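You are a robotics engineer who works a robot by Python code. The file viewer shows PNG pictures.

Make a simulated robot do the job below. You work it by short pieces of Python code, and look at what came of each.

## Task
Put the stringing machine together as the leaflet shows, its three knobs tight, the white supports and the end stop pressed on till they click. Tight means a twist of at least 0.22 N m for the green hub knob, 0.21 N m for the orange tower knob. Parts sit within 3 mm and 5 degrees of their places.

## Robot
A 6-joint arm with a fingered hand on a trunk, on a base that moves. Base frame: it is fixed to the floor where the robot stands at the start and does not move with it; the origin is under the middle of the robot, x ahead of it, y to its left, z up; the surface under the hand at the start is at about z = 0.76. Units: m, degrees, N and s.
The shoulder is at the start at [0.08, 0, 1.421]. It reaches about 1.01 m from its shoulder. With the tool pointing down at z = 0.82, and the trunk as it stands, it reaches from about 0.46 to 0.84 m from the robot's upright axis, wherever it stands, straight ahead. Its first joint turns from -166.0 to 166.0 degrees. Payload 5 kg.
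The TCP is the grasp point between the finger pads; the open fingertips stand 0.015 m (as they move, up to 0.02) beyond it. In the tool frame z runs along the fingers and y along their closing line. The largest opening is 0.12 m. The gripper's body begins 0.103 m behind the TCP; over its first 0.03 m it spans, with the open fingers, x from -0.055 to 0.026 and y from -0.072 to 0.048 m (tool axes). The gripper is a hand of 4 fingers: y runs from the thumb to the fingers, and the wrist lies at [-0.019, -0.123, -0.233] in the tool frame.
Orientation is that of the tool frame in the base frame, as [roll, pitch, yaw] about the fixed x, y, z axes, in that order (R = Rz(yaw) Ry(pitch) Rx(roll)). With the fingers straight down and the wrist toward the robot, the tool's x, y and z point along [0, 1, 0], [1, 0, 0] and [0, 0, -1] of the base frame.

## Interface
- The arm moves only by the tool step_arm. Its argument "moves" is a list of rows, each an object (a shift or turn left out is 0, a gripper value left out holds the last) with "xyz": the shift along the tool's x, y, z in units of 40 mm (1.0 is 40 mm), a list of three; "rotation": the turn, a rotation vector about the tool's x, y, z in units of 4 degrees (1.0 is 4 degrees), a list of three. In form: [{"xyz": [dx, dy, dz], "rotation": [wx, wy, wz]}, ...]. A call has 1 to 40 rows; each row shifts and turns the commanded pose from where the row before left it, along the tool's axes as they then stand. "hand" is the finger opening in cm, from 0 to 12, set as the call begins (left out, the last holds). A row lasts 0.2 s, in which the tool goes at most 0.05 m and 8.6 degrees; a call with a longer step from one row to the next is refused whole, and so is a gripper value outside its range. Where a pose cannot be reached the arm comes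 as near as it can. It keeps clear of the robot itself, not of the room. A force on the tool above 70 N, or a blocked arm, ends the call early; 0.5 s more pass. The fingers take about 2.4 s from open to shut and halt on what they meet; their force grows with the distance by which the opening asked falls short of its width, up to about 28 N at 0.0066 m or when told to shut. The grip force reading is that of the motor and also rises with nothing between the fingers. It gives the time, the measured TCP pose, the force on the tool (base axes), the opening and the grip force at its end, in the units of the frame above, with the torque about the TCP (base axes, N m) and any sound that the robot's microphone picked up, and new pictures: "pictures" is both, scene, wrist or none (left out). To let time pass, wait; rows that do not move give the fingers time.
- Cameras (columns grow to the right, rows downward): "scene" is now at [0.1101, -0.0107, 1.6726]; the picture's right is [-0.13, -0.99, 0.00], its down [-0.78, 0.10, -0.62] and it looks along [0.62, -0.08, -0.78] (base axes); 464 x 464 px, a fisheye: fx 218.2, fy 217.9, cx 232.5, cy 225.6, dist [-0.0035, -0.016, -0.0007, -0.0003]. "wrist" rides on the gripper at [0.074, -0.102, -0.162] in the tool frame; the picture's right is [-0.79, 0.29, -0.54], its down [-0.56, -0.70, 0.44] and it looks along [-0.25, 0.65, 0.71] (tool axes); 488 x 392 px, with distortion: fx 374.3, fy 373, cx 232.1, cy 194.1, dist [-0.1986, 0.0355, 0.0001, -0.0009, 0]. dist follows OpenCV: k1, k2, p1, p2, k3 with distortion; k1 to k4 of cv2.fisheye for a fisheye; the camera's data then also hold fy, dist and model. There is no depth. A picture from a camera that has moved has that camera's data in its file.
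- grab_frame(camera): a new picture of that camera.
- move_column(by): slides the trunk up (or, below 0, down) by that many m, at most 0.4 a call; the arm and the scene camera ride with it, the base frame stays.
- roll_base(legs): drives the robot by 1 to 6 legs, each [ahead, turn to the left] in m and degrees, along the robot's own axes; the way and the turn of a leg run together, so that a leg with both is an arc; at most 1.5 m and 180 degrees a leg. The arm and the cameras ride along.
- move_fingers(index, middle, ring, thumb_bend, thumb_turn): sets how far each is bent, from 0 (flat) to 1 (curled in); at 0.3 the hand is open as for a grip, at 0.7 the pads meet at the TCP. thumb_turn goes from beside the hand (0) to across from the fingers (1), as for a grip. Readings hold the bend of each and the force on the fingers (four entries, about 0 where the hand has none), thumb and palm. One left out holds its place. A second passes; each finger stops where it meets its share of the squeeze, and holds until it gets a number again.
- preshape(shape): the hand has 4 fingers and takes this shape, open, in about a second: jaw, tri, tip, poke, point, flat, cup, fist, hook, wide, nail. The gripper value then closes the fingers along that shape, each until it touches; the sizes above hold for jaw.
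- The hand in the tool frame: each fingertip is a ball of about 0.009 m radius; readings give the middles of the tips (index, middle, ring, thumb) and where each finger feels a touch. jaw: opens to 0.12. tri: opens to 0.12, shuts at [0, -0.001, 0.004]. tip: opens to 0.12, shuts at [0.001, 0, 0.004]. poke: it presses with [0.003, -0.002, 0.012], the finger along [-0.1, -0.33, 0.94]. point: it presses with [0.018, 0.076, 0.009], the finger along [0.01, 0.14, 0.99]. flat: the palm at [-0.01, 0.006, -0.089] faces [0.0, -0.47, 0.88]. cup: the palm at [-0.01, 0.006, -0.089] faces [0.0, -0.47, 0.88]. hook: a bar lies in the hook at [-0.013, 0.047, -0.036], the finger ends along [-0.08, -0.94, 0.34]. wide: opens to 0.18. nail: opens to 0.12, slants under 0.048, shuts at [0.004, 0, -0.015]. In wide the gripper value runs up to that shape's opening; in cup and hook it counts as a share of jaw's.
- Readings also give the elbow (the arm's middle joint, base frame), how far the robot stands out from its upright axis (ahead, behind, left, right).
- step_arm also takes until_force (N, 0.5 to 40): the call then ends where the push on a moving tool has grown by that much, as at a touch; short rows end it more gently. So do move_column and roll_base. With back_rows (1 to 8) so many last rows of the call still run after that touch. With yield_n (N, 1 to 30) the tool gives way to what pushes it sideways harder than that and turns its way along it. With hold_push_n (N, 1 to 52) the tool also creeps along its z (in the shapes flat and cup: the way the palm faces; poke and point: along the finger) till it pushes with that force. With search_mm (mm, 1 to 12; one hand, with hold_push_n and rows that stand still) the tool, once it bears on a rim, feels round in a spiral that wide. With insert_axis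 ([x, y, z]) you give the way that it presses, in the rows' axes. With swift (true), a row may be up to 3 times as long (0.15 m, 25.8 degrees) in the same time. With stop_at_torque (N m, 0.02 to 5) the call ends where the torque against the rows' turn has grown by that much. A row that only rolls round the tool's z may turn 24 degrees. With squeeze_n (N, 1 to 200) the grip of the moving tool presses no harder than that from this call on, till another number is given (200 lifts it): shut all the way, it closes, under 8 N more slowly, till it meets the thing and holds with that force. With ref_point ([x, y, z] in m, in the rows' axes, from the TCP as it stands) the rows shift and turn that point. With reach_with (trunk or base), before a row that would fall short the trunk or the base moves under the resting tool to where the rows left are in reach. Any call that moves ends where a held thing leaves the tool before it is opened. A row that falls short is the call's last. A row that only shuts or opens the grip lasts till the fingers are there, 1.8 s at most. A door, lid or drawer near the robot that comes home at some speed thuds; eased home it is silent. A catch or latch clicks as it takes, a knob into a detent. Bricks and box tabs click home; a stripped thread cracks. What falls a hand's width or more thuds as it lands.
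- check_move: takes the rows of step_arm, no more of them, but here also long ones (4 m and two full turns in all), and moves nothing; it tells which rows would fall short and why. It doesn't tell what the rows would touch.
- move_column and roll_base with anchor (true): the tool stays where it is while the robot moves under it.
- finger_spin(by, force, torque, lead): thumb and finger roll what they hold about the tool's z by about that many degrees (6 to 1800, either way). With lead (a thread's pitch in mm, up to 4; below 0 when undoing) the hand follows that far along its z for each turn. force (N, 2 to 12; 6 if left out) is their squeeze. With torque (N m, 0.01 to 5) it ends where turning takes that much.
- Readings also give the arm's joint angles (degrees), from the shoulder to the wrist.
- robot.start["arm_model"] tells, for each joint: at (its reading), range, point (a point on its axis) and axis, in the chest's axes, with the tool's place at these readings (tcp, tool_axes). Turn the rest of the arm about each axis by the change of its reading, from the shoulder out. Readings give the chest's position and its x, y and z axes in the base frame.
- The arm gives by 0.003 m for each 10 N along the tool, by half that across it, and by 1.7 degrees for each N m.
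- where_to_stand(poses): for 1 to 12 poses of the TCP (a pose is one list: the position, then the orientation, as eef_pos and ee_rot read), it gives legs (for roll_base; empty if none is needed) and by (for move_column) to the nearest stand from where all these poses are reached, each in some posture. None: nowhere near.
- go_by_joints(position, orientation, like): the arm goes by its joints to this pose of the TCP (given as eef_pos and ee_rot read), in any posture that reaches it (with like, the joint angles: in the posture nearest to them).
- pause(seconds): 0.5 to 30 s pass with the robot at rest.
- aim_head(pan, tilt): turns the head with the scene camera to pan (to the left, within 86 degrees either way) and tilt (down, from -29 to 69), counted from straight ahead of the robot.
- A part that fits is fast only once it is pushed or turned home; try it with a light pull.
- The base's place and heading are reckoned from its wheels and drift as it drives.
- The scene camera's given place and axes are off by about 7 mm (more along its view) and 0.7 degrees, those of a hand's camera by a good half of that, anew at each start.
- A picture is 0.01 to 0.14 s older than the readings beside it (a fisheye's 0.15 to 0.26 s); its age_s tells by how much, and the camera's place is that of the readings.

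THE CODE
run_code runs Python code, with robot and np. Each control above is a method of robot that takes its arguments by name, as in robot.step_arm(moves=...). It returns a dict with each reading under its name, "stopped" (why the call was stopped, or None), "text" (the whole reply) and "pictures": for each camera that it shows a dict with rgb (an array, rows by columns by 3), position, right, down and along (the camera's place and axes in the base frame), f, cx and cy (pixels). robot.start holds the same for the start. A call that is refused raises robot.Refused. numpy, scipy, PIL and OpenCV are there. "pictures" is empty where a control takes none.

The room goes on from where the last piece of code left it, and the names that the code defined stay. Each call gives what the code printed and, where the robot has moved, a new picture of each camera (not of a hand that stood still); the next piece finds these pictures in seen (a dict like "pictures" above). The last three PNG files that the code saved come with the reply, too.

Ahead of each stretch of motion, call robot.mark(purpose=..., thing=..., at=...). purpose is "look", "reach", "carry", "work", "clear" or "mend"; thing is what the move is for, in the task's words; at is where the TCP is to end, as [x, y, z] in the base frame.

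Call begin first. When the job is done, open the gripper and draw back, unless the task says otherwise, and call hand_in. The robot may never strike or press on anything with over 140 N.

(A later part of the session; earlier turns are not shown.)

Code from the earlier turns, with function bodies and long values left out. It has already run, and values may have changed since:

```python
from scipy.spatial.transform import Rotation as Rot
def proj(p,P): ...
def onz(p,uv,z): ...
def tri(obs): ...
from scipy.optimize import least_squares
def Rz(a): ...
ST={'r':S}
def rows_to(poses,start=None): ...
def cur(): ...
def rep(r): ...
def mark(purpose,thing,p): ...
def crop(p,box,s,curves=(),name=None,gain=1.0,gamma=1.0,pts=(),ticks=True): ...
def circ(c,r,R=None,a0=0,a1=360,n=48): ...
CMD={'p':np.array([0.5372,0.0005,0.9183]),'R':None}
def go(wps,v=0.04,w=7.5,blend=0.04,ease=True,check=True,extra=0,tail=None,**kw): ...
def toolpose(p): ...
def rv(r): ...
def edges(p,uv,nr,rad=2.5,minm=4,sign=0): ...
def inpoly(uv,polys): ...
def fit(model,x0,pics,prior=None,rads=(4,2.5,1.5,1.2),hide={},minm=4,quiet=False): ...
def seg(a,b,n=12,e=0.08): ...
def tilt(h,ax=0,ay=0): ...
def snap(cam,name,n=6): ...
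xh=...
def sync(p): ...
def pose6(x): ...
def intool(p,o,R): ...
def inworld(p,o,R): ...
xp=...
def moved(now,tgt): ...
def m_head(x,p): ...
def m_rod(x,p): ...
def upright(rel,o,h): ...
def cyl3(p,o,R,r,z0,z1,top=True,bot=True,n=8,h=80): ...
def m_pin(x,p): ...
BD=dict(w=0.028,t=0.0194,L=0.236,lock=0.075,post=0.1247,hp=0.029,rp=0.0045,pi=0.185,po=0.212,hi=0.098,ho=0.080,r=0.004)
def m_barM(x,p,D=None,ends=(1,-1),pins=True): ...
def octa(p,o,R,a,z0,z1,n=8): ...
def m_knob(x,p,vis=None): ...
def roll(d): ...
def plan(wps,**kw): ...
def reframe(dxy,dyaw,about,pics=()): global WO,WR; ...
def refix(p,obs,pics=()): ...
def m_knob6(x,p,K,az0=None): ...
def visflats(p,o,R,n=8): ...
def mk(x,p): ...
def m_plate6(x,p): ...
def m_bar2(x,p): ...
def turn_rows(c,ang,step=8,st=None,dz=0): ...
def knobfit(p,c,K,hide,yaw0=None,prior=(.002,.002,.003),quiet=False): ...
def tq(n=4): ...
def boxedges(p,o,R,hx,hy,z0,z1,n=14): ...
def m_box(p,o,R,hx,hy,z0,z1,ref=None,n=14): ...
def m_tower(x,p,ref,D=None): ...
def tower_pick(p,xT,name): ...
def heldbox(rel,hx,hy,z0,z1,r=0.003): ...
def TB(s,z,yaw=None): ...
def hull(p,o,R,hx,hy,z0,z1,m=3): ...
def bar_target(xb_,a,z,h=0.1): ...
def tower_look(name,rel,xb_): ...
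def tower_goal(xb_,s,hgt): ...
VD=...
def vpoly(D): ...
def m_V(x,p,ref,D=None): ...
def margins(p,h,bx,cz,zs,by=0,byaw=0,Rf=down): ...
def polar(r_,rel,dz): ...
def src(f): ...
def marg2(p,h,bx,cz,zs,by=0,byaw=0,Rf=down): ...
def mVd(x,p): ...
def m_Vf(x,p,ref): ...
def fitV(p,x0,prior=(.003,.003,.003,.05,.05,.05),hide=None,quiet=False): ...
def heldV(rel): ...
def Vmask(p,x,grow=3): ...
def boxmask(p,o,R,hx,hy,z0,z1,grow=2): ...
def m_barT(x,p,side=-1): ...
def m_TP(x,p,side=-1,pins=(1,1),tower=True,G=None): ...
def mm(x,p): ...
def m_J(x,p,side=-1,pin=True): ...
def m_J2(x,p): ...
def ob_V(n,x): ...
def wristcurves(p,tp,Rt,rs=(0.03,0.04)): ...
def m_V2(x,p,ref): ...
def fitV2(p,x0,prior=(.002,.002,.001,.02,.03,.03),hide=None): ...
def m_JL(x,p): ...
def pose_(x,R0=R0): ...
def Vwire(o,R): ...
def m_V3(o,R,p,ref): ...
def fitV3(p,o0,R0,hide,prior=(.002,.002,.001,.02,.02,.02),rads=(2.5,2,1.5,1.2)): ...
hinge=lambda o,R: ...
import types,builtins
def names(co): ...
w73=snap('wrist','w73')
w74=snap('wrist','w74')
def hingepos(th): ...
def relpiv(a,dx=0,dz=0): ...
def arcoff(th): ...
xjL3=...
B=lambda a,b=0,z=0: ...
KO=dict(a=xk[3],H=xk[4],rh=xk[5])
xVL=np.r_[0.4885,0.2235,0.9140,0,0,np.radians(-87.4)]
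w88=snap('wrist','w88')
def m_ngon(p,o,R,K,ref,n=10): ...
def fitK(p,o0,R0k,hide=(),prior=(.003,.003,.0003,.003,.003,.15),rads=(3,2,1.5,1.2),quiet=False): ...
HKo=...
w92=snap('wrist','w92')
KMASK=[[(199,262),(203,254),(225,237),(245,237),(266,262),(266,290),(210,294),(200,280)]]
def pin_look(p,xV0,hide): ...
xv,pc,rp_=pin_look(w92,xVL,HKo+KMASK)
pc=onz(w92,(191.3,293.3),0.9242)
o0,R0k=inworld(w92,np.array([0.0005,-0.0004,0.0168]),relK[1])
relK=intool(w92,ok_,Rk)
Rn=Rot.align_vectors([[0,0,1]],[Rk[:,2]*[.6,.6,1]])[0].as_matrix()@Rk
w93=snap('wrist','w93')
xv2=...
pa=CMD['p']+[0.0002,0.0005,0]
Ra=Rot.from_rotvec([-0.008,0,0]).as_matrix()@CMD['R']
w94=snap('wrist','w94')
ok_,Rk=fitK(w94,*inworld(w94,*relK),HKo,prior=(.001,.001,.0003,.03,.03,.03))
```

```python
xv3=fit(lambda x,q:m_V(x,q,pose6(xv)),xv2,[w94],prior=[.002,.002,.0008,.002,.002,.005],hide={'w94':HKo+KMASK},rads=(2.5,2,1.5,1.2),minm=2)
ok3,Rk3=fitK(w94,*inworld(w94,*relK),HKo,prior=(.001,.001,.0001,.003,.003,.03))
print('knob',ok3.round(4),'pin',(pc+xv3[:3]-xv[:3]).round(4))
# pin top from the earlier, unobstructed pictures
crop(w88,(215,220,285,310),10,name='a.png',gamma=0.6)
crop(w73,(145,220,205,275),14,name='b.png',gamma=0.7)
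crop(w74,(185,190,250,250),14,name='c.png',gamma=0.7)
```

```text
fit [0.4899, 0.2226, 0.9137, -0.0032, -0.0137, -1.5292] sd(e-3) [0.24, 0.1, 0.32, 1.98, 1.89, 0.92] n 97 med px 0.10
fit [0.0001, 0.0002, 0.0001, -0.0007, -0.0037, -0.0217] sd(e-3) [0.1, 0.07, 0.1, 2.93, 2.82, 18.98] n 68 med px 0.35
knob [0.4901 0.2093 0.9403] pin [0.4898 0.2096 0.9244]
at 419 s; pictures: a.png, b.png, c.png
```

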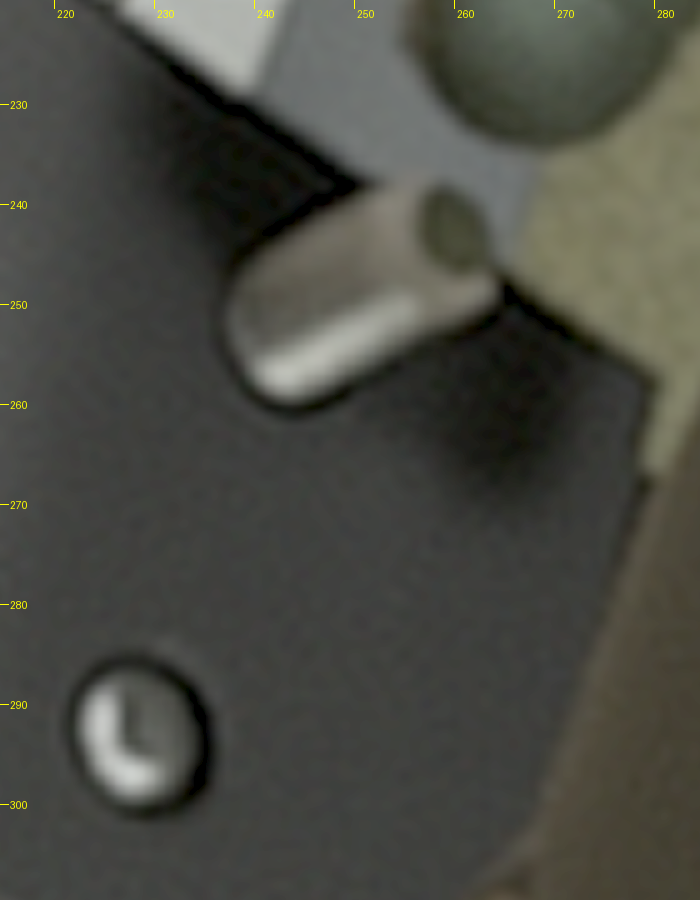

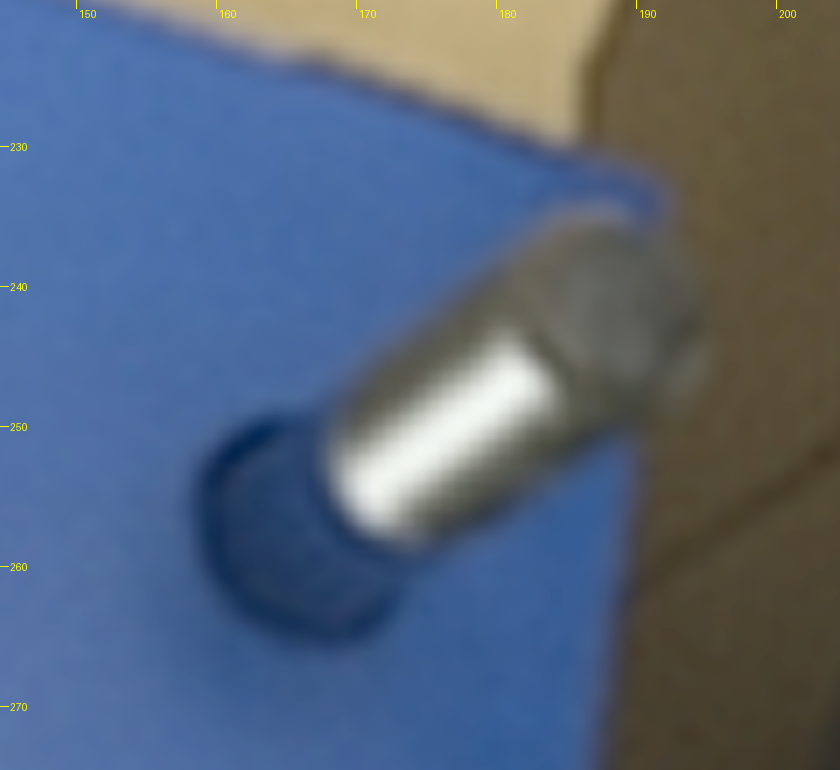

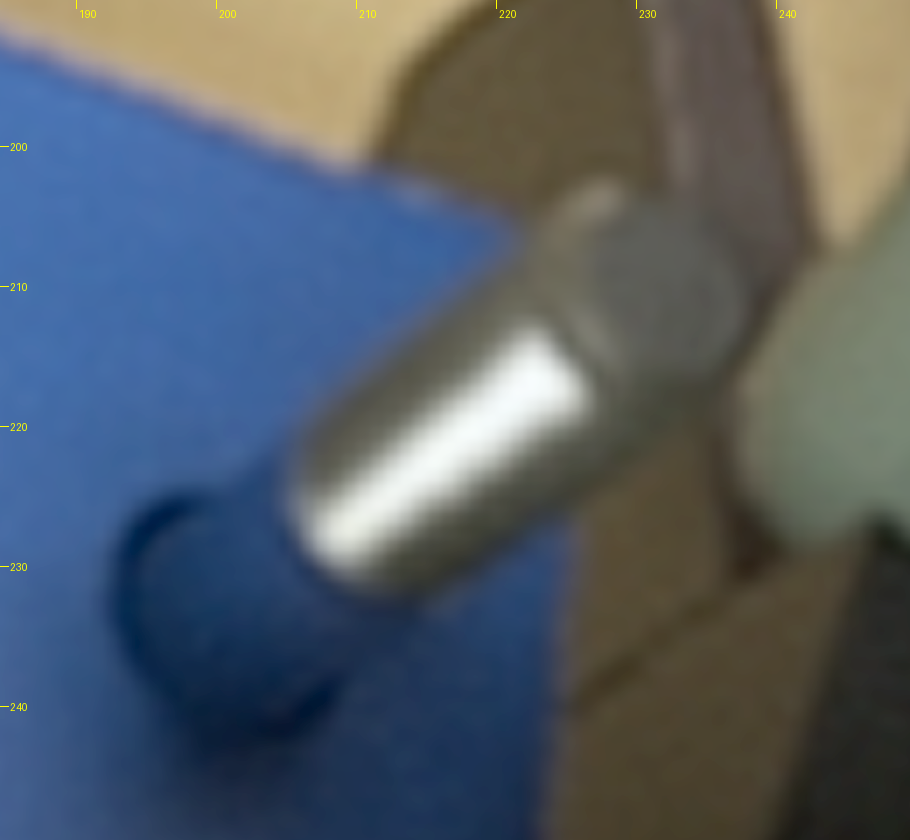

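```python
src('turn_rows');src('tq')
print('pin top',[tri([(w88,(259.8,242.3)),(w74,(232.3,210.3)),(w73,(188.5,242))])])
sync(w94)
mark('work','orange tower knob (left)',np.r_[pc[:2],0.942])
cK=np.r_[ok3[:2],0.95]
poses=turn_rows(cK,-28,step=4)
rows=[{'xyz':[0,0,0]}]*2+rows_to(poses,(CMD['p'],CMD['R']))
print(robot.check_move(moves=rows)['text'][:80])
r=rep(robot.step_arm(moves=rows,hold_push_n=4,squeeze_n=14));CMD['p'],CMD['R']=cur()
w95=snap('wrist','w95')
ok_,Rk=fitK(w95,*inworld(w95,*relK),HKo,prior=(.001,.001,.0003,.03,.03,.03));print(ok_.round(4),Rk[:,2].round(3))
crop(w95,(150,210,280,340),7,m_ngon(w95,ok_,Rk,KO,(ok_,Rk)),name='a.png',gamma=0.55)
```

```text
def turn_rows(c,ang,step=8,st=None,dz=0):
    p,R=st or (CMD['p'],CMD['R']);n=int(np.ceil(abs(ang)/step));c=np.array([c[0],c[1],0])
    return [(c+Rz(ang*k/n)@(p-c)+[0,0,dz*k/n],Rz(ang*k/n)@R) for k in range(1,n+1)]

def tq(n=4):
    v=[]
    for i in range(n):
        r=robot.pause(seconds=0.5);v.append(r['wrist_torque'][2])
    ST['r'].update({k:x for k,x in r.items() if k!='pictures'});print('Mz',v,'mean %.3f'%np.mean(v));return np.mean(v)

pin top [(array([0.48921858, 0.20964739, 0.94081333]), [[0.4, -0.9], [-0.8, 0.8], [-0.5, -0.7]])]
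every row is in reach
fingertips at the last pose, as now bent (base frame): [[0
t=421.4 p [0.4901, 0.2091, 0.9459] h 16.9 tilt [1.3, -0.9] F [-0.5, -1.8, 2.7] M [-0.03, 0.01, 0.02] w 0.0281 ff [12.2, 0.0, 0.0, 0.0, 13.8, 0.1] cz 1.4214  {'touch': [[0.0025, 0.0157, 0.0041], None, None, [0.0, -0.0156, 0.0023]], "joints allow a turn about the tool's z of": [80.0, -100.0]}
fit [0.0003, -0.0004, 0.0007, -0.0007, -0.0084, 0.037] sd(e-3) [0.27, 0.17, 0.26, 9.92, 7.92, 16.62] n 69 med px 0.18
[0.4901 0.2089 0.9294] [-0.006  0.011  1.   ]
at 421 s; pictures: scene, wrist, a.png
```

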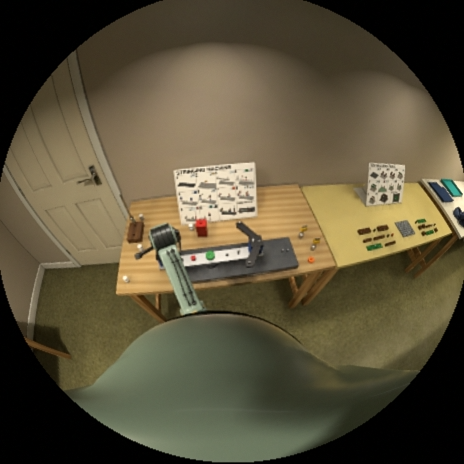

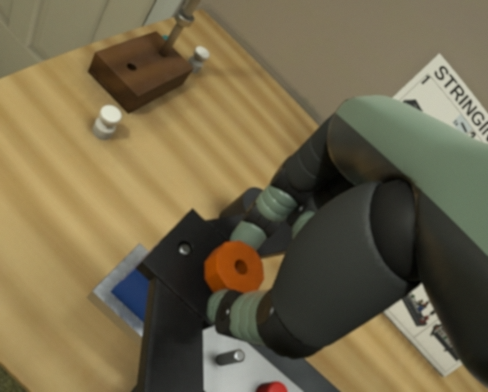

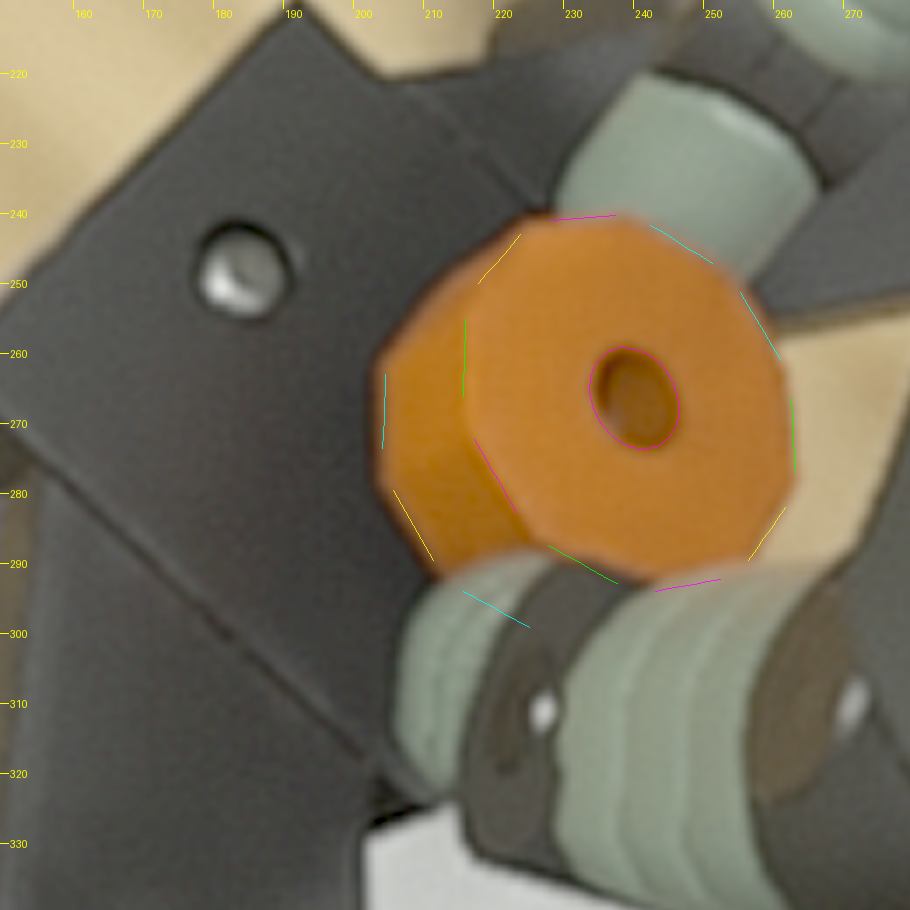

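```python
r=rep(robot.finger_spin(by=900,force=7,torque=0.29,lead=2.0));CMD['p'],CMD['R']=cur()
print(r['text'])
w96=snap('wrist','w96')
crop(w96,(130,190,300,360),5.5,name='a.png',gamma=0.6)
```

```text
t=467.1 p [0.4895, 0.2092, 0.9391] h 17.1 tilt [1.2, -0.8] F [-0.2, -1.3, -0.8] M [-0.01, -0.0, -0.01] w 0.0308 ff [0.3, 0.0, 0.1, 0.0, 0.0, 0.0] cz 1.4206  {'fingers rolled': 900.0, 'strokes': 23}
t: 467.1
eef_pos: [0.8331, 0.2819, 0.9391]
ee_rot: [178.9, -0.9, 80.0]
wrist_force: [-0.8, -1.1, -0.8]
wrist_torque: [-0.01, 0.0, -0.01]
width: 0.0308
finger_force: 0.0
shape: tip
bend: [0.6, 0.96, 0.98, 0.61, 1.0]
finger forces: [0.3, 0.0, 0.1, 0.0, 0.0, 0.0]
fingertips: [[0.0076, 0.0236, 0.0052], [-0.0117, -0.0026, -0.0614], [-0.0331, -0.0071, -0.0699], [-0.0082, -0.0263, 0.003]]
joint angles: [-19.9, 10.8, 0.0, 110.2, -1.4, -83.0, 3.5]
elbow: [0.3945, 0.3155, 1.0302]
trunk travel left (down, up): [-0.7, 0.14]
robot x, y, heading: [0.2116, 0.3651, -26.3]
stands out: [0.65, 0.296, 0.338, 0.338]
chest position: [0.2094, 0.3647, 1.4206]
chest axes: [[0.8959, -0.4443, 0.0001], [0.4443, 0.8959, 0.0], [-0.0001, 0.0001, 1.0]]
head pan, tilt: [-7.6, 51.5]
fingers rolled: 900.0
strokes: 23
at 467 s; pictures: scene, wrist, a.png
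```

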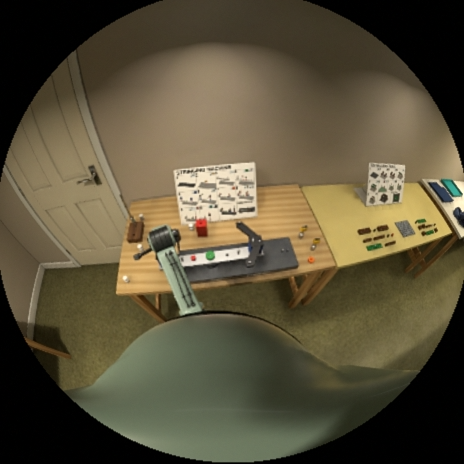

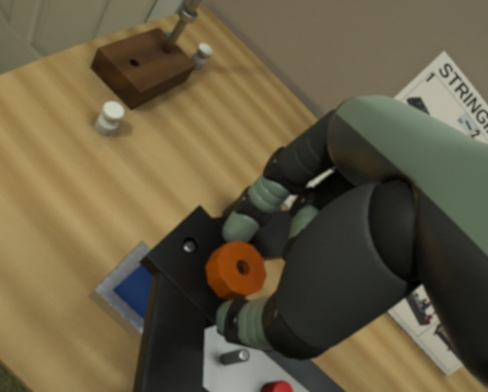

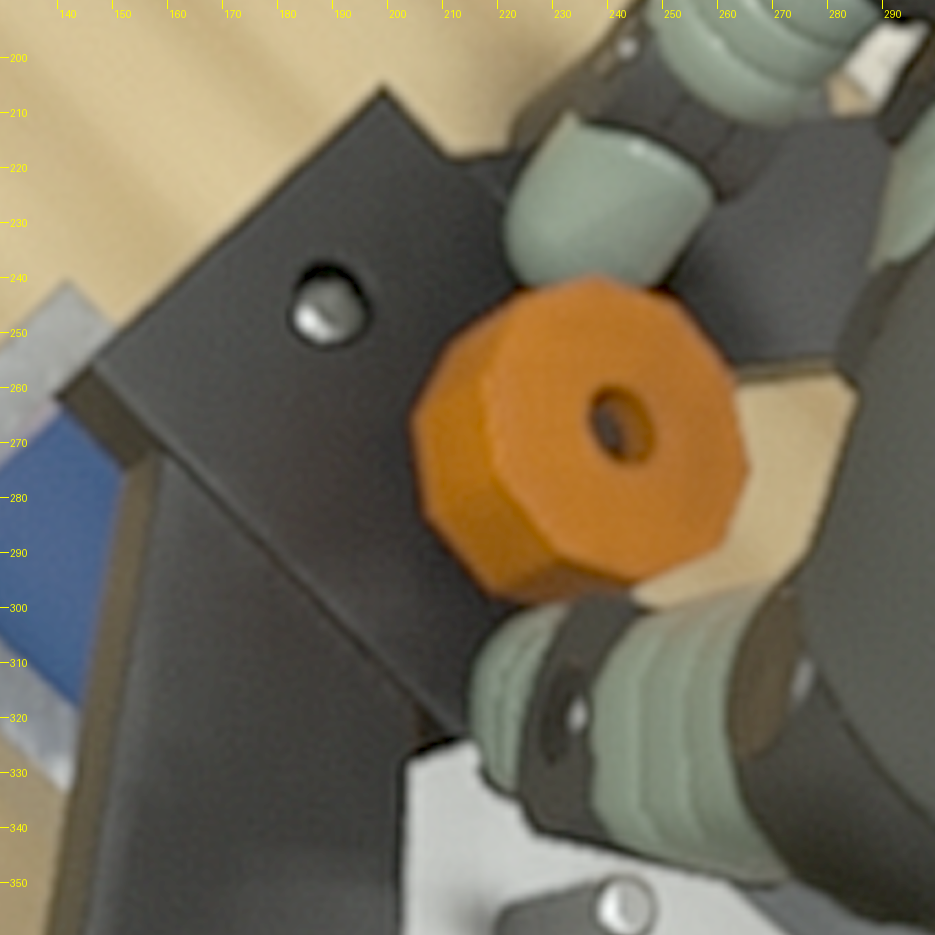

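```python
HKs=[[(212,392),(214,315),(226,299),(246,298),(275,292),(286,260),(262,252),(248,244),(222,242),(220,215),(250,185),(275,155),(335,100),(488,100),(488,392)]]
def bestK(p,o0,hide,prior=(.002,.002,.002,.005,.005,.1)):
    best=None
    for a in np.arange(0,36,6):
        o_,R_=fitK(p,o0,Rz(a),hide,prior=prior,quiet=True)
        cs=[proj(p,c_) for c_ in m_ngon(p,o_,R_,KO,(o_,R_))];uv=np.vstack(cs);tt=np.vstack([np.gradient(c_,axis=0) for c_ in cs]);tt/=np.linalg.norm(tt,axis=1,keepdims=True)
        off,ok,m=edges(p,uv,np.c_[tt[:,1],-tt[:,0]],1.0,2);ok&=~inpoly(uv,hide);sc_=np.sum(ok*np.exp(-(off/0.35)**2))
        if best is None or sc_>best[0]:best=(sc_,o_,R_)
    print('knob',best[1].round(4),'flats %.1f'%(np.degrees(np.arctan2(best[2][1,0],best[2][0,0]))%36),'score %.0f'%best[0]);return best[1:]
KM2=[[(201,262),(210,250),(235,236),(252,238),(269,270),(262,293),(218,302),(204,285)]]
xv4=fit(lambda x,q:m_V(x,q,pose6(xv)),xv3,[w96],prior=[.002,.002,.0008,.002,.002,.04],hide={'w96':HKs+KM2},rads=(5,3,2,1.5,1.2),minm=2)
xv5=fit(lambda x,q:m_V(x,q,pose6(xv)),xv3,[w95],prior=[.002,.002,.0008,.002,.002,.04],hide={'w95':HKo+KMASK},rads=(5,3,2,1.5,1.2),minm=2)
print(np.degrees(xv5[5]),np.degrees(xv4[5]))
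o,R=pose6(xv4);print('inner hole',(o+R@[0.0136,0,VD['T']]).round(4))
ok_,Rk=bestK(w96,np.array([0.4897,0.2092,0.9245]),HKs)
o,R=pose6(xv5);print('inner hole w95',(o+R@[0.0136,0,VD['T']]).round(4))
crop(w96,(130,190,300,360),5.5,m_V(xv4,w96,pose6(xv))+m_ngon(w96,ok_,Rk,KO,(ok_,Rk)),name='a.png',gamma=0.6)
```

```text
fit [0.4889, 0.2227, 0.9145, -0.0035, -0.0123, -1.5334] sd(e-3) [0.46, 0.06, 0.68, 1.98, 1.95, 1.72] n 58 med px 0.27
fit [0.489, 0.2229, 0.9128, -0.0037, -0.0141, -1.5281] sd(e-3) [0.44, 0.04, 0.67, 1.98, 1.8, 1.39] n 61 med px 0.12
-87.55135525867766 -87.85519681782978
inner hole [0.4893 0.2091 0.9252]
knob [0.4876 0.2095 0.9265] flats 30.2 score 54
inner hole w95 [0.4894 0.2094 0.9236]
at 467 s; pictures: a.png
```

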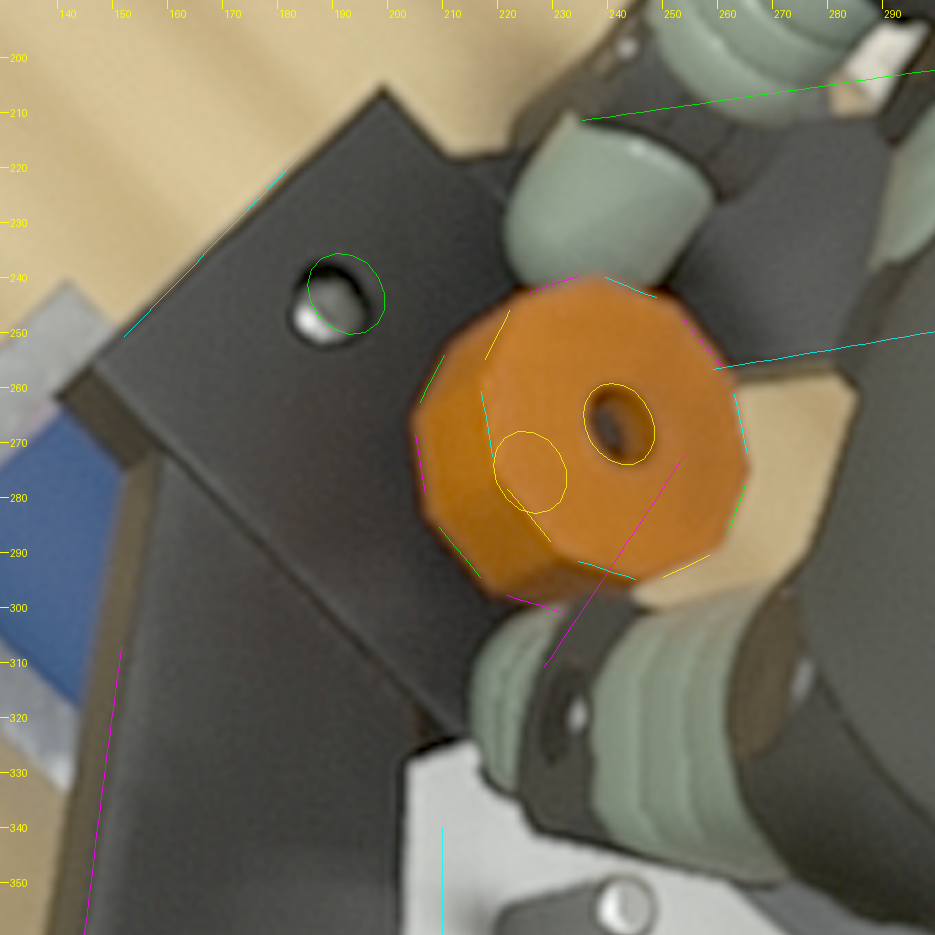

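```python
def m_V4(x,p,ref):
    o,R=pose6(x);out=m_V3(o,R,p,ref);T=VD['T']
    out+=[seg(o+R@[-VD['hs'],s*VD['hw'],T],o+R@[VD['so'],s*VD['hw'],T],5,0.15) for s in(1,-1)]
    out.append(circ(o+R@[-0.0136,0,T],VD['rh'],R,n=16));return out
def fitV4(p,x0,hide,prior=(.002,.002,.001,.003,.003,.03),rads=(3,2,1.5,1.2)):
    ref=pose6(x0);x=fit(lambda x,q:m_V4(x,q,ref),x0,[p],prior=prior,hide={p['name']:hide},rads=rads,minm=2,quiet=True)
    o,R=pose6(x);print('V',x[:3].round(4),np.degrees(x[3:]).round(2),'inner hole',(o+R@[0.0136,0,VD['T']]).round(4));return x
Xc=np.array([[-VD['hs'],VD['hw'],VD['T']],[-VD['hs'],-VD['hw'],VD['T']],[VD['hs'],-VD['hw'],VD['T']],[-0.0136,0,VD['T']]]);Uc=np.array([(198.8,205.5),(146.5,256.3),(214,324),(189.3,244.7)])
rr=least_squares(lambda x:(proj(w96,x[:3]+Xc@Rz(x[3]).T)-Uc).ravel(),[0.489,0.2225,0.9135,-87.7]);print(rr.x.round(4),rr.fun.round(1))
xv4=fitV4(w96,np.r_[rr.x[:3],0,0,np.radians(rr.x[3])],HKs+KM2)
xv5=fitV4(w95,xv3*[1,1,1,0,0,1],HKo+KMASK);xv6=fitV4(w92,xv*[1,1,1,0,0,1],HKo+KMASK);xv7=fitV4(w94,xv3*[1,1,1,0,0,1],HKo+KMASK)
crop(w96,(120,190,300,392),5,m_V4(xv4,w96,pose6(xv4)),name='a.png',gamma=0.6)
crop(w95,(120,190,300,392),5,m_V4(xv5,w95,pose6(xv5)),name='b.png',gamma=0.6)
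for p_,xx_,hd in((w95,xv5,HKo),(w96,xv4,HKs)):
    o,R=pose6(xx_);c=o+R@[0.0136,0,VD['T']]
    bestK(p_,c+[0,0,0.002],hd,prior=(.0002,.0002,.003,.003,.003,.1))
```

```text
[  0.4893   0.2227   0.9093 -89.7336] [-0.8  0.6 -0.1 -1.2  0.6  0.2  0.3  0.5]
V [0.4877 0.2231 0.9124] [  0.17  -0.28 -90.07] inner hole [0.4876 0.2095 0.9231]
V [0.4879 0.223  0.9139] [ -0.11  -0.16 -87.37] inner hole [0.4885 0.2094 0.9247]
V [0.4878 0.2222 0.9141] [ -0.4   -0.58 -87.52] inner hole [0.4883 0.2087 0.9249]
V [0.4886 0.2222 0.9148] [ -0.48  -0.6  -87.47] inner hole [0.4891 0.2087 0.9257]
knob [0.4885 0.2096 0.9314] flats 21.3 score 45
knob [0.4876 0.2095 0.9266] flats 30.2 score 53
at 467 s; pictures: a.png, b.png
```

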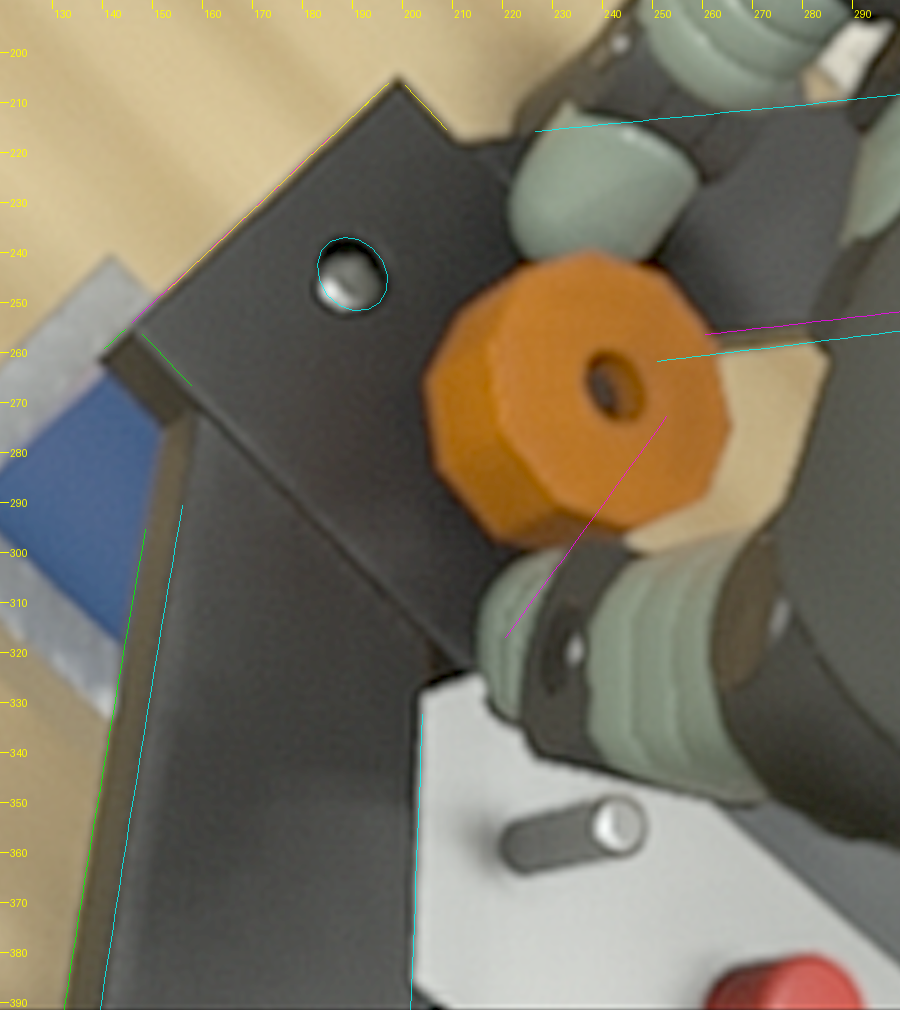

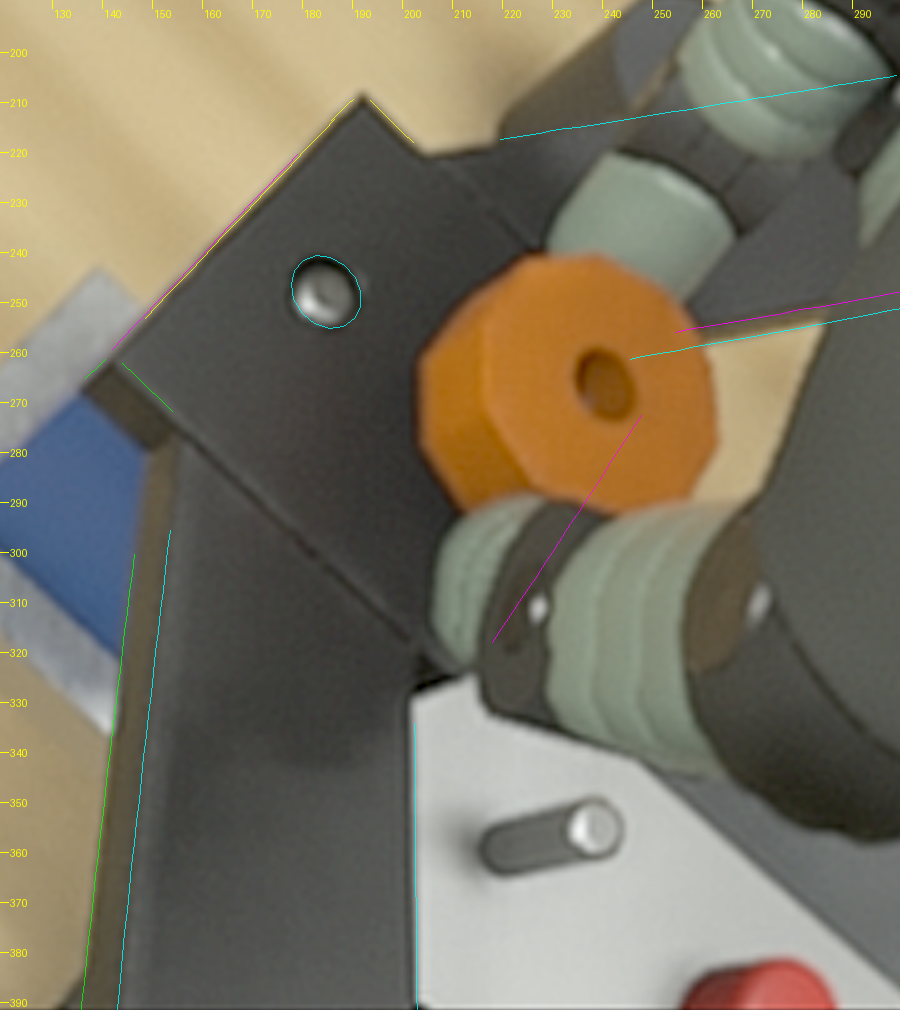

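```python
sync(w96)
cK=np.array([0.4885,0.2093,0])
mark('mend','black V-arm (left)',cK+[0,0,0.939])
go([(cK+[0,0,0.9415],tilt(17,0.2,0))],ease=False,extra=2,hand=4.2)
print(ST['r']['fingertips'])
go([(cK+[0,0,0.9372],tilt(17,0.2,0))],v=0.002,ease=False,extra=1)
w97=snap('wrist','w97')
HKw=[[(196,392),(198,315),(210,300),(246,298),(275,292),(286,260),(262,245),(248,242),(233,240),(232,215),(250,185),(275,155),(335,100),(488,100),(488,392)]]
xv4=fitV4(w97,xv4,HKw+KM2)
```

```text
Traceback (most recent call last):
  File "code163", line 5, in <module>
    go([(cK+[0,0,0.9415],tilt(17,0.2,0))],ease=False,extra=2,hand=4.2)
    ~~^^^^^^^^^^^^^^^^^^^^^^^^^^^^^^^^^^^^^^^^^^^^^^^^^^^^^^^^^^^^^^^^
  File "code17", line 18, in go
    r=rep(robot.step_arm(moves=rows,**kw))
  File "code11", line 33, in rep
    p,R=cur();tilt=Rot.from_matrix(R@down(hd(R)).T).as_rotvec(degrees=True)
                                          ~~^^^
TypeError: 'list' object is not callable
at 468 s; pictures: scene, wrist
```

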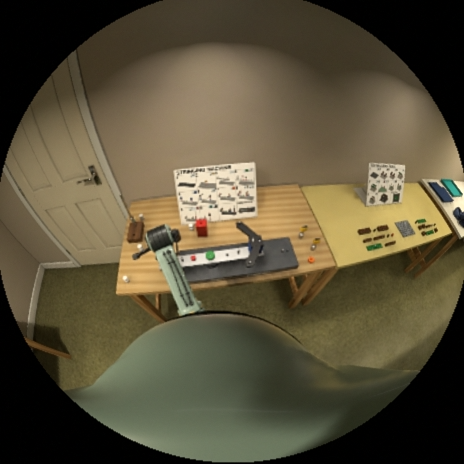

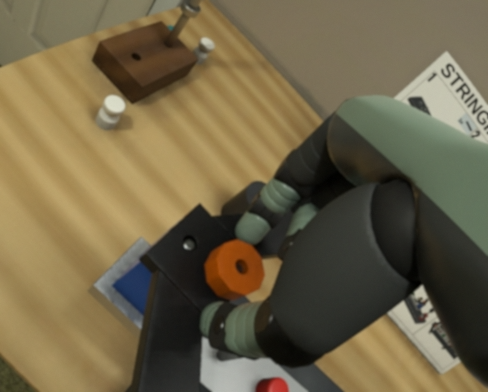

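```python
def hd(R): return np.degrees(np.arctan2(R[1,1],R[0,1]))
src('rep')
FUN={k:f for k,f in globals().items() if isinstance(f,types.FunctionType)}
CONST={k:globals()[k] for k in('R0','TCP0','AX','PT','Q0','RG','JI','NOMR','NOMp','ZT','xh','xp')}
def restore():
    g=globals()
    for k,f in FUN.items():
        if not isinstance(g.get(k),types.FunctionType): g[k]=f;print('restored',k)
    for k,v in CONST.items():
        if g[k] is not v: g[k]=v;print('restored',k)
CMD['p'],CMD['R']=cK+[0,0,0.9415],tilt(17,0.2,0)
print(ST['r']['t'],cur()[0],ST['r']['width'],ST['r']['fingertips'],ST['r'].get('touch'))
print(np.array(xp),np.array(xh))
```

```text
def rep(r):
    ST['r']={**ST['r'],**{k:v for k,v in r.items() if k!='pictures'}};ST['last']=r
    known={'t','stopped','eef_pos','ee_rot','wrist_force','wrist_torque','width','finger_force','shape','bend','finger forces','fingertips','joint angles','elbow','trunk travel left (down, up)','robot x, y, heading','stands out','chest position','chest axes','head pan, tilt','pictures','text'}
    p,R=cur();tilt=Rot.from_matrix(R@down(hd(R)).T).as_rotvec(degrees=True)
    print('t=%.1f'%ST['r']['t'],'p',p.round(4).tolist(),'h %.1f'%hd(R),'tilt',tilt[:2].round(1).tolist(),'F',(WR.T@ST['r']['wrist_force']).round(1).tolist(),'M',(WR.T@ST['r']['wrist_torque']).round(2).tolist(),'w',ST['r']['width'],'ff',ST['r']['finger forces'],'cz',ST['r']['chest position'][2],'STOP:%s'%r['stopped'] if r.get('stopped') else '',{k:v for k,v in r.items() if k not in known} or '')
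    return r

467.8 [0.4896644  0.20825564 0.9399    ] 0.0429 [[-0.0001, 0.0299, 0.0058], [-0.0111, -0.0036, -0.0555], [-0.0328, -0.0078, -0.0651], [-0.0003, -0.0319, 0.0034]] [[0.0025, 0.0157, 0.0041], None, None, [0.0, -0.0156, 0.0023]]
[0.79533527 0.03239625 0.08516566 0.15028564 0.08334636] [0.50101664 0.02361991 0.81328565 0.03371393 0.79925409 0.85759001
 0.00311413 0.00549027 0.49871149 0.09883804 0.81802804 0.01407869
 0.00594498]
at 468 s; pictures: none, as the robot has not moved
```

```python
go([(cK+[0,0,0.9372],tilt(17,0.2,0))],v=0.002,ease=False,extra=1)
w97=snap('wrist','w97')
HKw=[[(196,392),(198,315),(210,300),(246,298),(275,292),(286,260),(262,245),(248,242),(233,240),(232,215),(250,185),(275,155),(335,100),(488,100),(488,392)]]
xv4=fitV4(w97,xv4,HKw+KM2)
```

```text
t=468.7 p [0.4887, 0.21, 0.9394] h 17.1 tilt [-0.1, -0.4] F [-0.1, -0.3, 3.5] M [0.04, -0.08, -0.02] w 0.043 ff [2.8, 0.0, 0.0, 0.0, 0.2, 0.1] cz 1.4206  {'touch': [[0.003, 0.0319, 0.0148], None, None, None], "joints allow a turn about the tool's z of": [80.0, -100.0]}
   read-cmd mm [0.2, 0.7, 2.2] deg [-0.02, -0.63, 0.07]
V [0.4864 0.2236 0.9135] [ 6.000e-02 -4.100e-01 -9.013e+01] inner hole [0.4863 0.21   0.9242]
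at 469 s; pictures: scene, wrist
```

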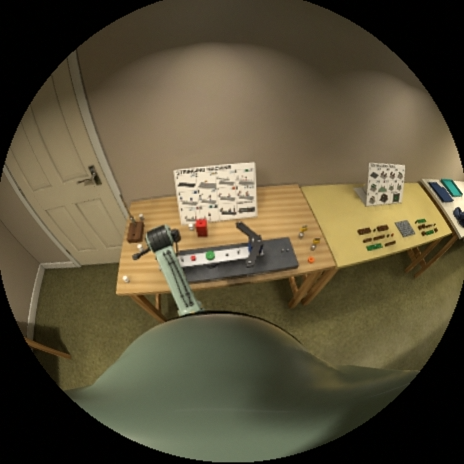

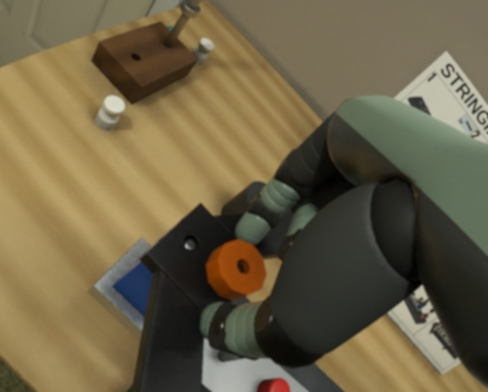

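```python
poses=[(cK+[0,0,0.9360],tilt(17,-0.5,0))]+[(cK+[0,0,0.9360],tilt(17+a,-0.5,0)) for a in(1.5,3,4.5)]
r=rep(robot.step_arm(moves=rows_to(poses,(CMD['p'],CMD['R']))+[{'xyz':[0,0,0]}]));CMD['p'],CMD['R']=poses[-1]
w98=snap('wrist','w98')
for a in(-90,-88.5,-87):
    x_=xv4.copy();x_[5]=np.radians(a);xv5=fitV4(w98,x_,HKw+KM2)
crop(w98,(120,190,300,392),5,m_V4(xv5,w98,pose6(xv5)),name='a.png',gamma=0.6)
```

```text
t=469.9 p [0.4885, 0.2089, 0.9403] h 21.3 tilt [0.4, -0.2] F [-0.3, 0.6, 8.4] M [-0.03, 0.21, -0.05] w 0.0403 ff [1.0, 0.0, 0.1, 0.0, 7.5, 0.0] cz 1.4202  {'touch': [[0.0026, 0.0324, 0.0163], None, None, [0.0062, -0.035, 0.0161]], "joints allow a turn about the tool's z of": [80.0, -100.0]}
V [0.4865 0.2228 0.9147] [  0.27  -0.78 -89.36] inner hole [0.4865 0.2092 0.9254]
V [0.4865 0.2228 0.9148] [  0.27  -0.79 -89.36] inner hole [0.4865 0.2092 0.9254]
V [0.4864 0.2229 0.9148] [  0.46  -0.71 -89.29] inner hole [0.4865 0.2092 0.9254]
at 470 s; pictures: scene, wrist, a.png
```

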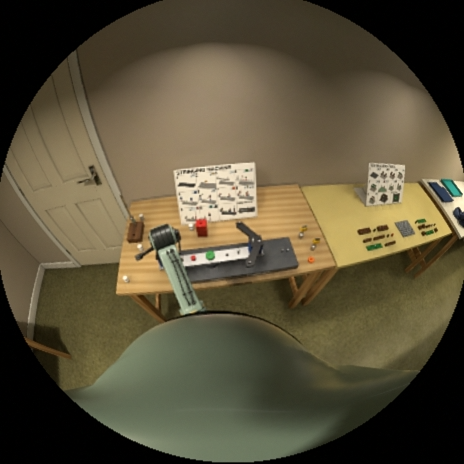

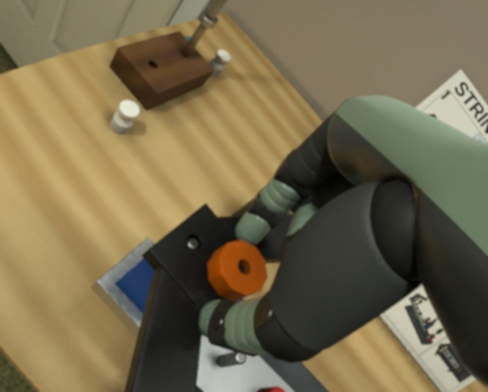

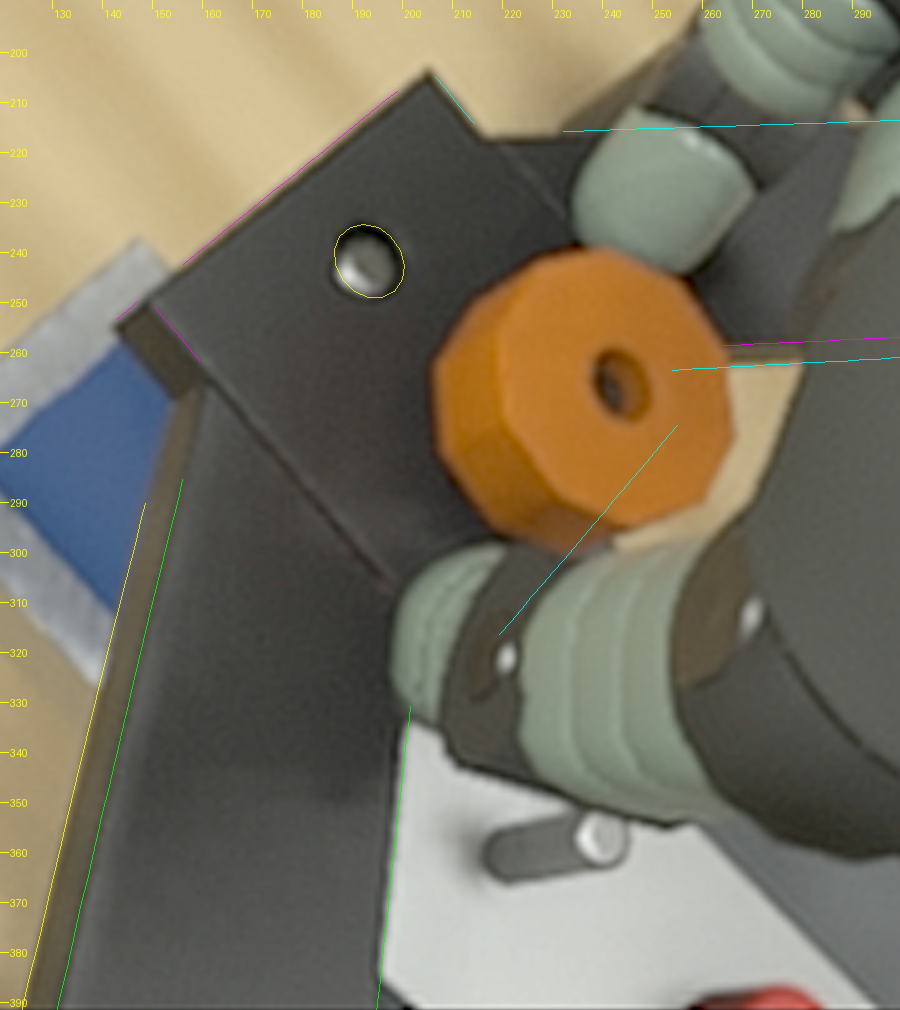

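```python
def baryaw(p,xv_,hide,x0=None):
    x0=xjL3[:6] if x0 is None else x0
    def m(x,q):
        o,R=pose6(x);B=lambda a,b=0,z=0:o+R@[b,a,z];w,t,L=BD['w'],BD['t'],BD['L']
        return [seg(B(-L,w,t),B(L,w,t),160,.01),seg(B(-L,-w,t),B(L,-w,t),160,.01)]+[seg(B(s*L,-w,t),B(s*L,w,t),16) for s in(1,-1)]+sum([cyl3(q,B(s*BD['post'],0,t),R,BD['rp'],0,BD['hp'],n=6) for s in(1,-1)],[])
    o,R=pose6(x0);hh=hide+Vmask(p,xv_,3)+[boxmask(p,o+R@[0,s*0.1984,BD['t']],R,0.0197,0.0269,0,0.069,3) for s in(1,-1) if np.isfinite(proj(p,(o+R@[0,s*0.1984,0.05])[None])).all()]
    x=fit(m,x0,[p],prior=[.002,.002,.001,.002,.002,.015],hide={p['name']:hh},rads=(4,3,2,1.2),minm=3,quiet=True)
    o,R=pose6(x);print('bar',x[:3].round(4),np.degrees(x[3:]).round(2),'pin',(o+R@[0,np.sign(xv_[1])*BD['pi'],0.1]).round(4));return x,m(x,p)
xb_,cb=baryaw(w98,xv5,HKw+KM2)
xb_,cb=baryaw(w95,xv3,HKo+KMASK)
poses=[(cK+[0,0,0.9362],tilt(17+a,-0.4,0)) for a in(6,7.5)]
r=rep(robot.step_arm(moves=rows_to(poses,(CMD['p'],CMD['R']))+[{'xyz':[0,0,0]}]));CMD['p'],CMD['R']=poses[-1]
w99=snap('wrist','w99')
x_=xv5.copy();x_[5]=np.radians(-87.7);xv5=fitV4(w99,x_,HKw+KM2)
xb_,cb=baryaw(w99,xv5,HKw+KM2)
crop(w99,(100,190,330,392),4.5,m_V4(xv5,w99,pose6(xv5))+cb,name='a.png',gamma=0.6)
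```

```text
bar [0.4994 0.0241 0.8232] [-0.17 -0.1   3.28] pin [0.4887 0.2089 0.9226]
bar [0.4991 0.0242 0.823 ] [-0.17 -0.09  2.92] pin [0.4895 0.2091 0.9225]
t=470.6 p [0.489, 0.2088, 0.9399] h 24.5 tilt [0.1, -0.5] F [-0.5, 1.1, 7.1] M [0.07, -0.13, 0.01] w 0.0431 ff [5.6, 0.1, 0.1, 0.1, 0.9, 0.0] cz 1.4201  {'touch': [[0.004, 0.0319, 0.0148], None, None, [0.0033, -0.0355, 0.0154]], "joints allow a turn about the tool's z of": [90.0, -90.0]}
V [0.4865 0.2228 0.9147] [  0.66  -0.85 -87.32] inner hole [0.487  0.2091 0.9253]
bar [0.5006 0.0241 0.8231] [-0.17 -0.09  3.42] pin [0.4894 0.2089 0.9225]
at 471 s; pictures: scene, wrist, a.png
```

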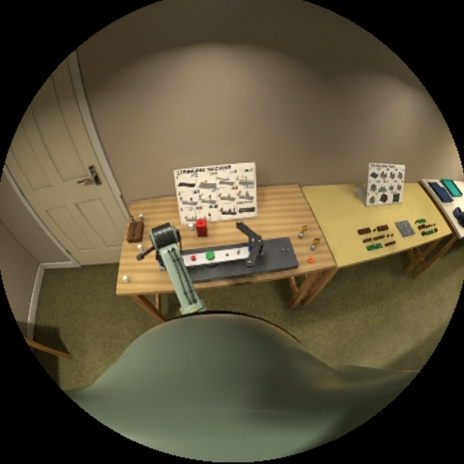

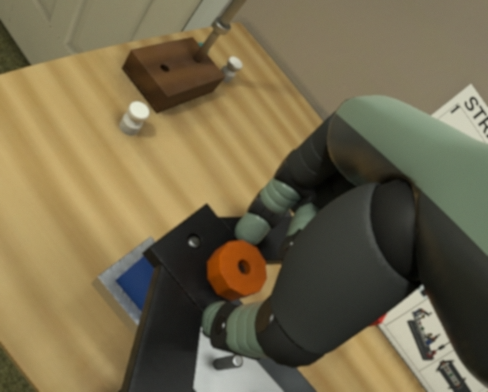

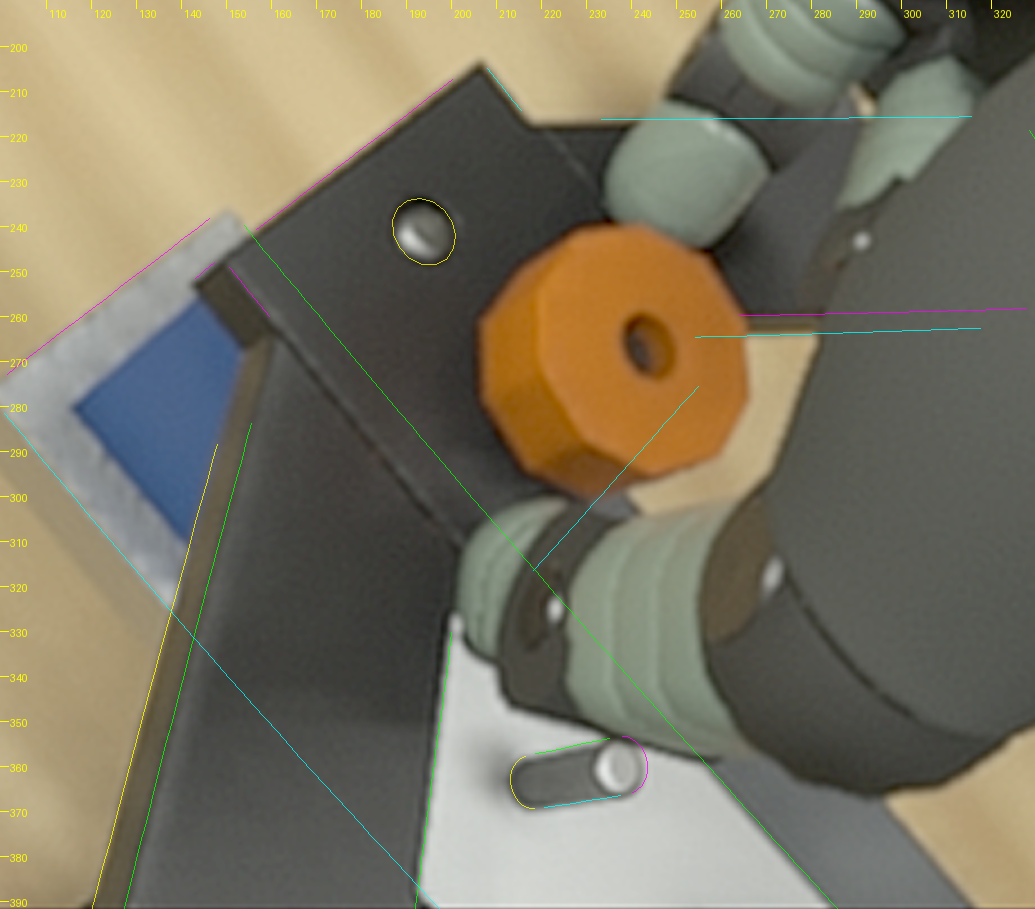

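```python
mark('work','orange tower knob (left)',cK+[0,0,0.9425])
go([(cK+[-0.0005,0,0.9433],tilt(25,-0.4,0))],v=0.004,ease=False,extra=1,hand=3.7)
r=rep(robot.finger_spin(by=400,force=7,torque=0.29,lead=1.0));CMD['p'],CMD['R']=cur()
print(r['text'][-500:])
w100=snap('wrist','w100')
crop(w100,(100,190,330,392),4.5,name='a.png',gamma=0.6)
```

```text
t=471.7 p [0.4902, 0.2093, 0.9432] h 24.9 tilt [-0.1, -0.4] F [-0.6, -0.1, -0.5] M [0.0, -0.04, 0.0] w 0.0323 ff [0.6, 0.1, 0.1, 0.0, 0.0, 0.1] cz 1.4206  {'touch': [[0.001, 0.0163, 0.0055], None, None, None], "joints allow a turn about the tool's z of": [90.0, -90.0]}
   read-cmd mm [2.2, 0.0, -0.1] deg [-0.22, 0.01, -0.13]
t=524.9 p [0.49, 0.2115, 0.9403] h -27.6 tilt [0.9, -1.4] F [-0.3, -0.1, 0.5] M [0.05, 0.04, -0.02] w 0.0407 ff [0.0, 0.1, 0.0, 0.1, 0.8, 0.0] cz 1.4206 STOP:the twist at the wrist rose to the torque asked for {'mean force': [0.02, -0.3, 0.38], 'touch': [None, None, None, [0.0042, -0.0333, 0.0149]], 'fingers rolled': 226.0, 'strokes': 6}
-, [0.0042, -0.0333, 0.0149]]
joint angles: [-31.7, 15.6, 0.0, 103.6, -31.5, -95.9, 50.4]
elbow: [0.4251, 0.3394, 1.0395]
trunk travel left (down, up): [-0.699, 0.141]
robot x, y, heading: [0.2116, 0.3651, -26.3]
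stands out: [0.654, 0.296, 0.343, 0.338]
chest position: [0.2092, 0.364, 1.4206]
chest axes: [[0.8959, -0.4443, 0.0], [0.4443, 0.8959, -0.0001], [0.0001, 0.0, 1.0]]
head pan, tilt: [-7.6, 51.5]
fingers rolled: 226.0
strokes: 6
stopped: the twist at the wrist rose to the torque asked for
at 525 s; pictures: scene, wrist, a.png
```

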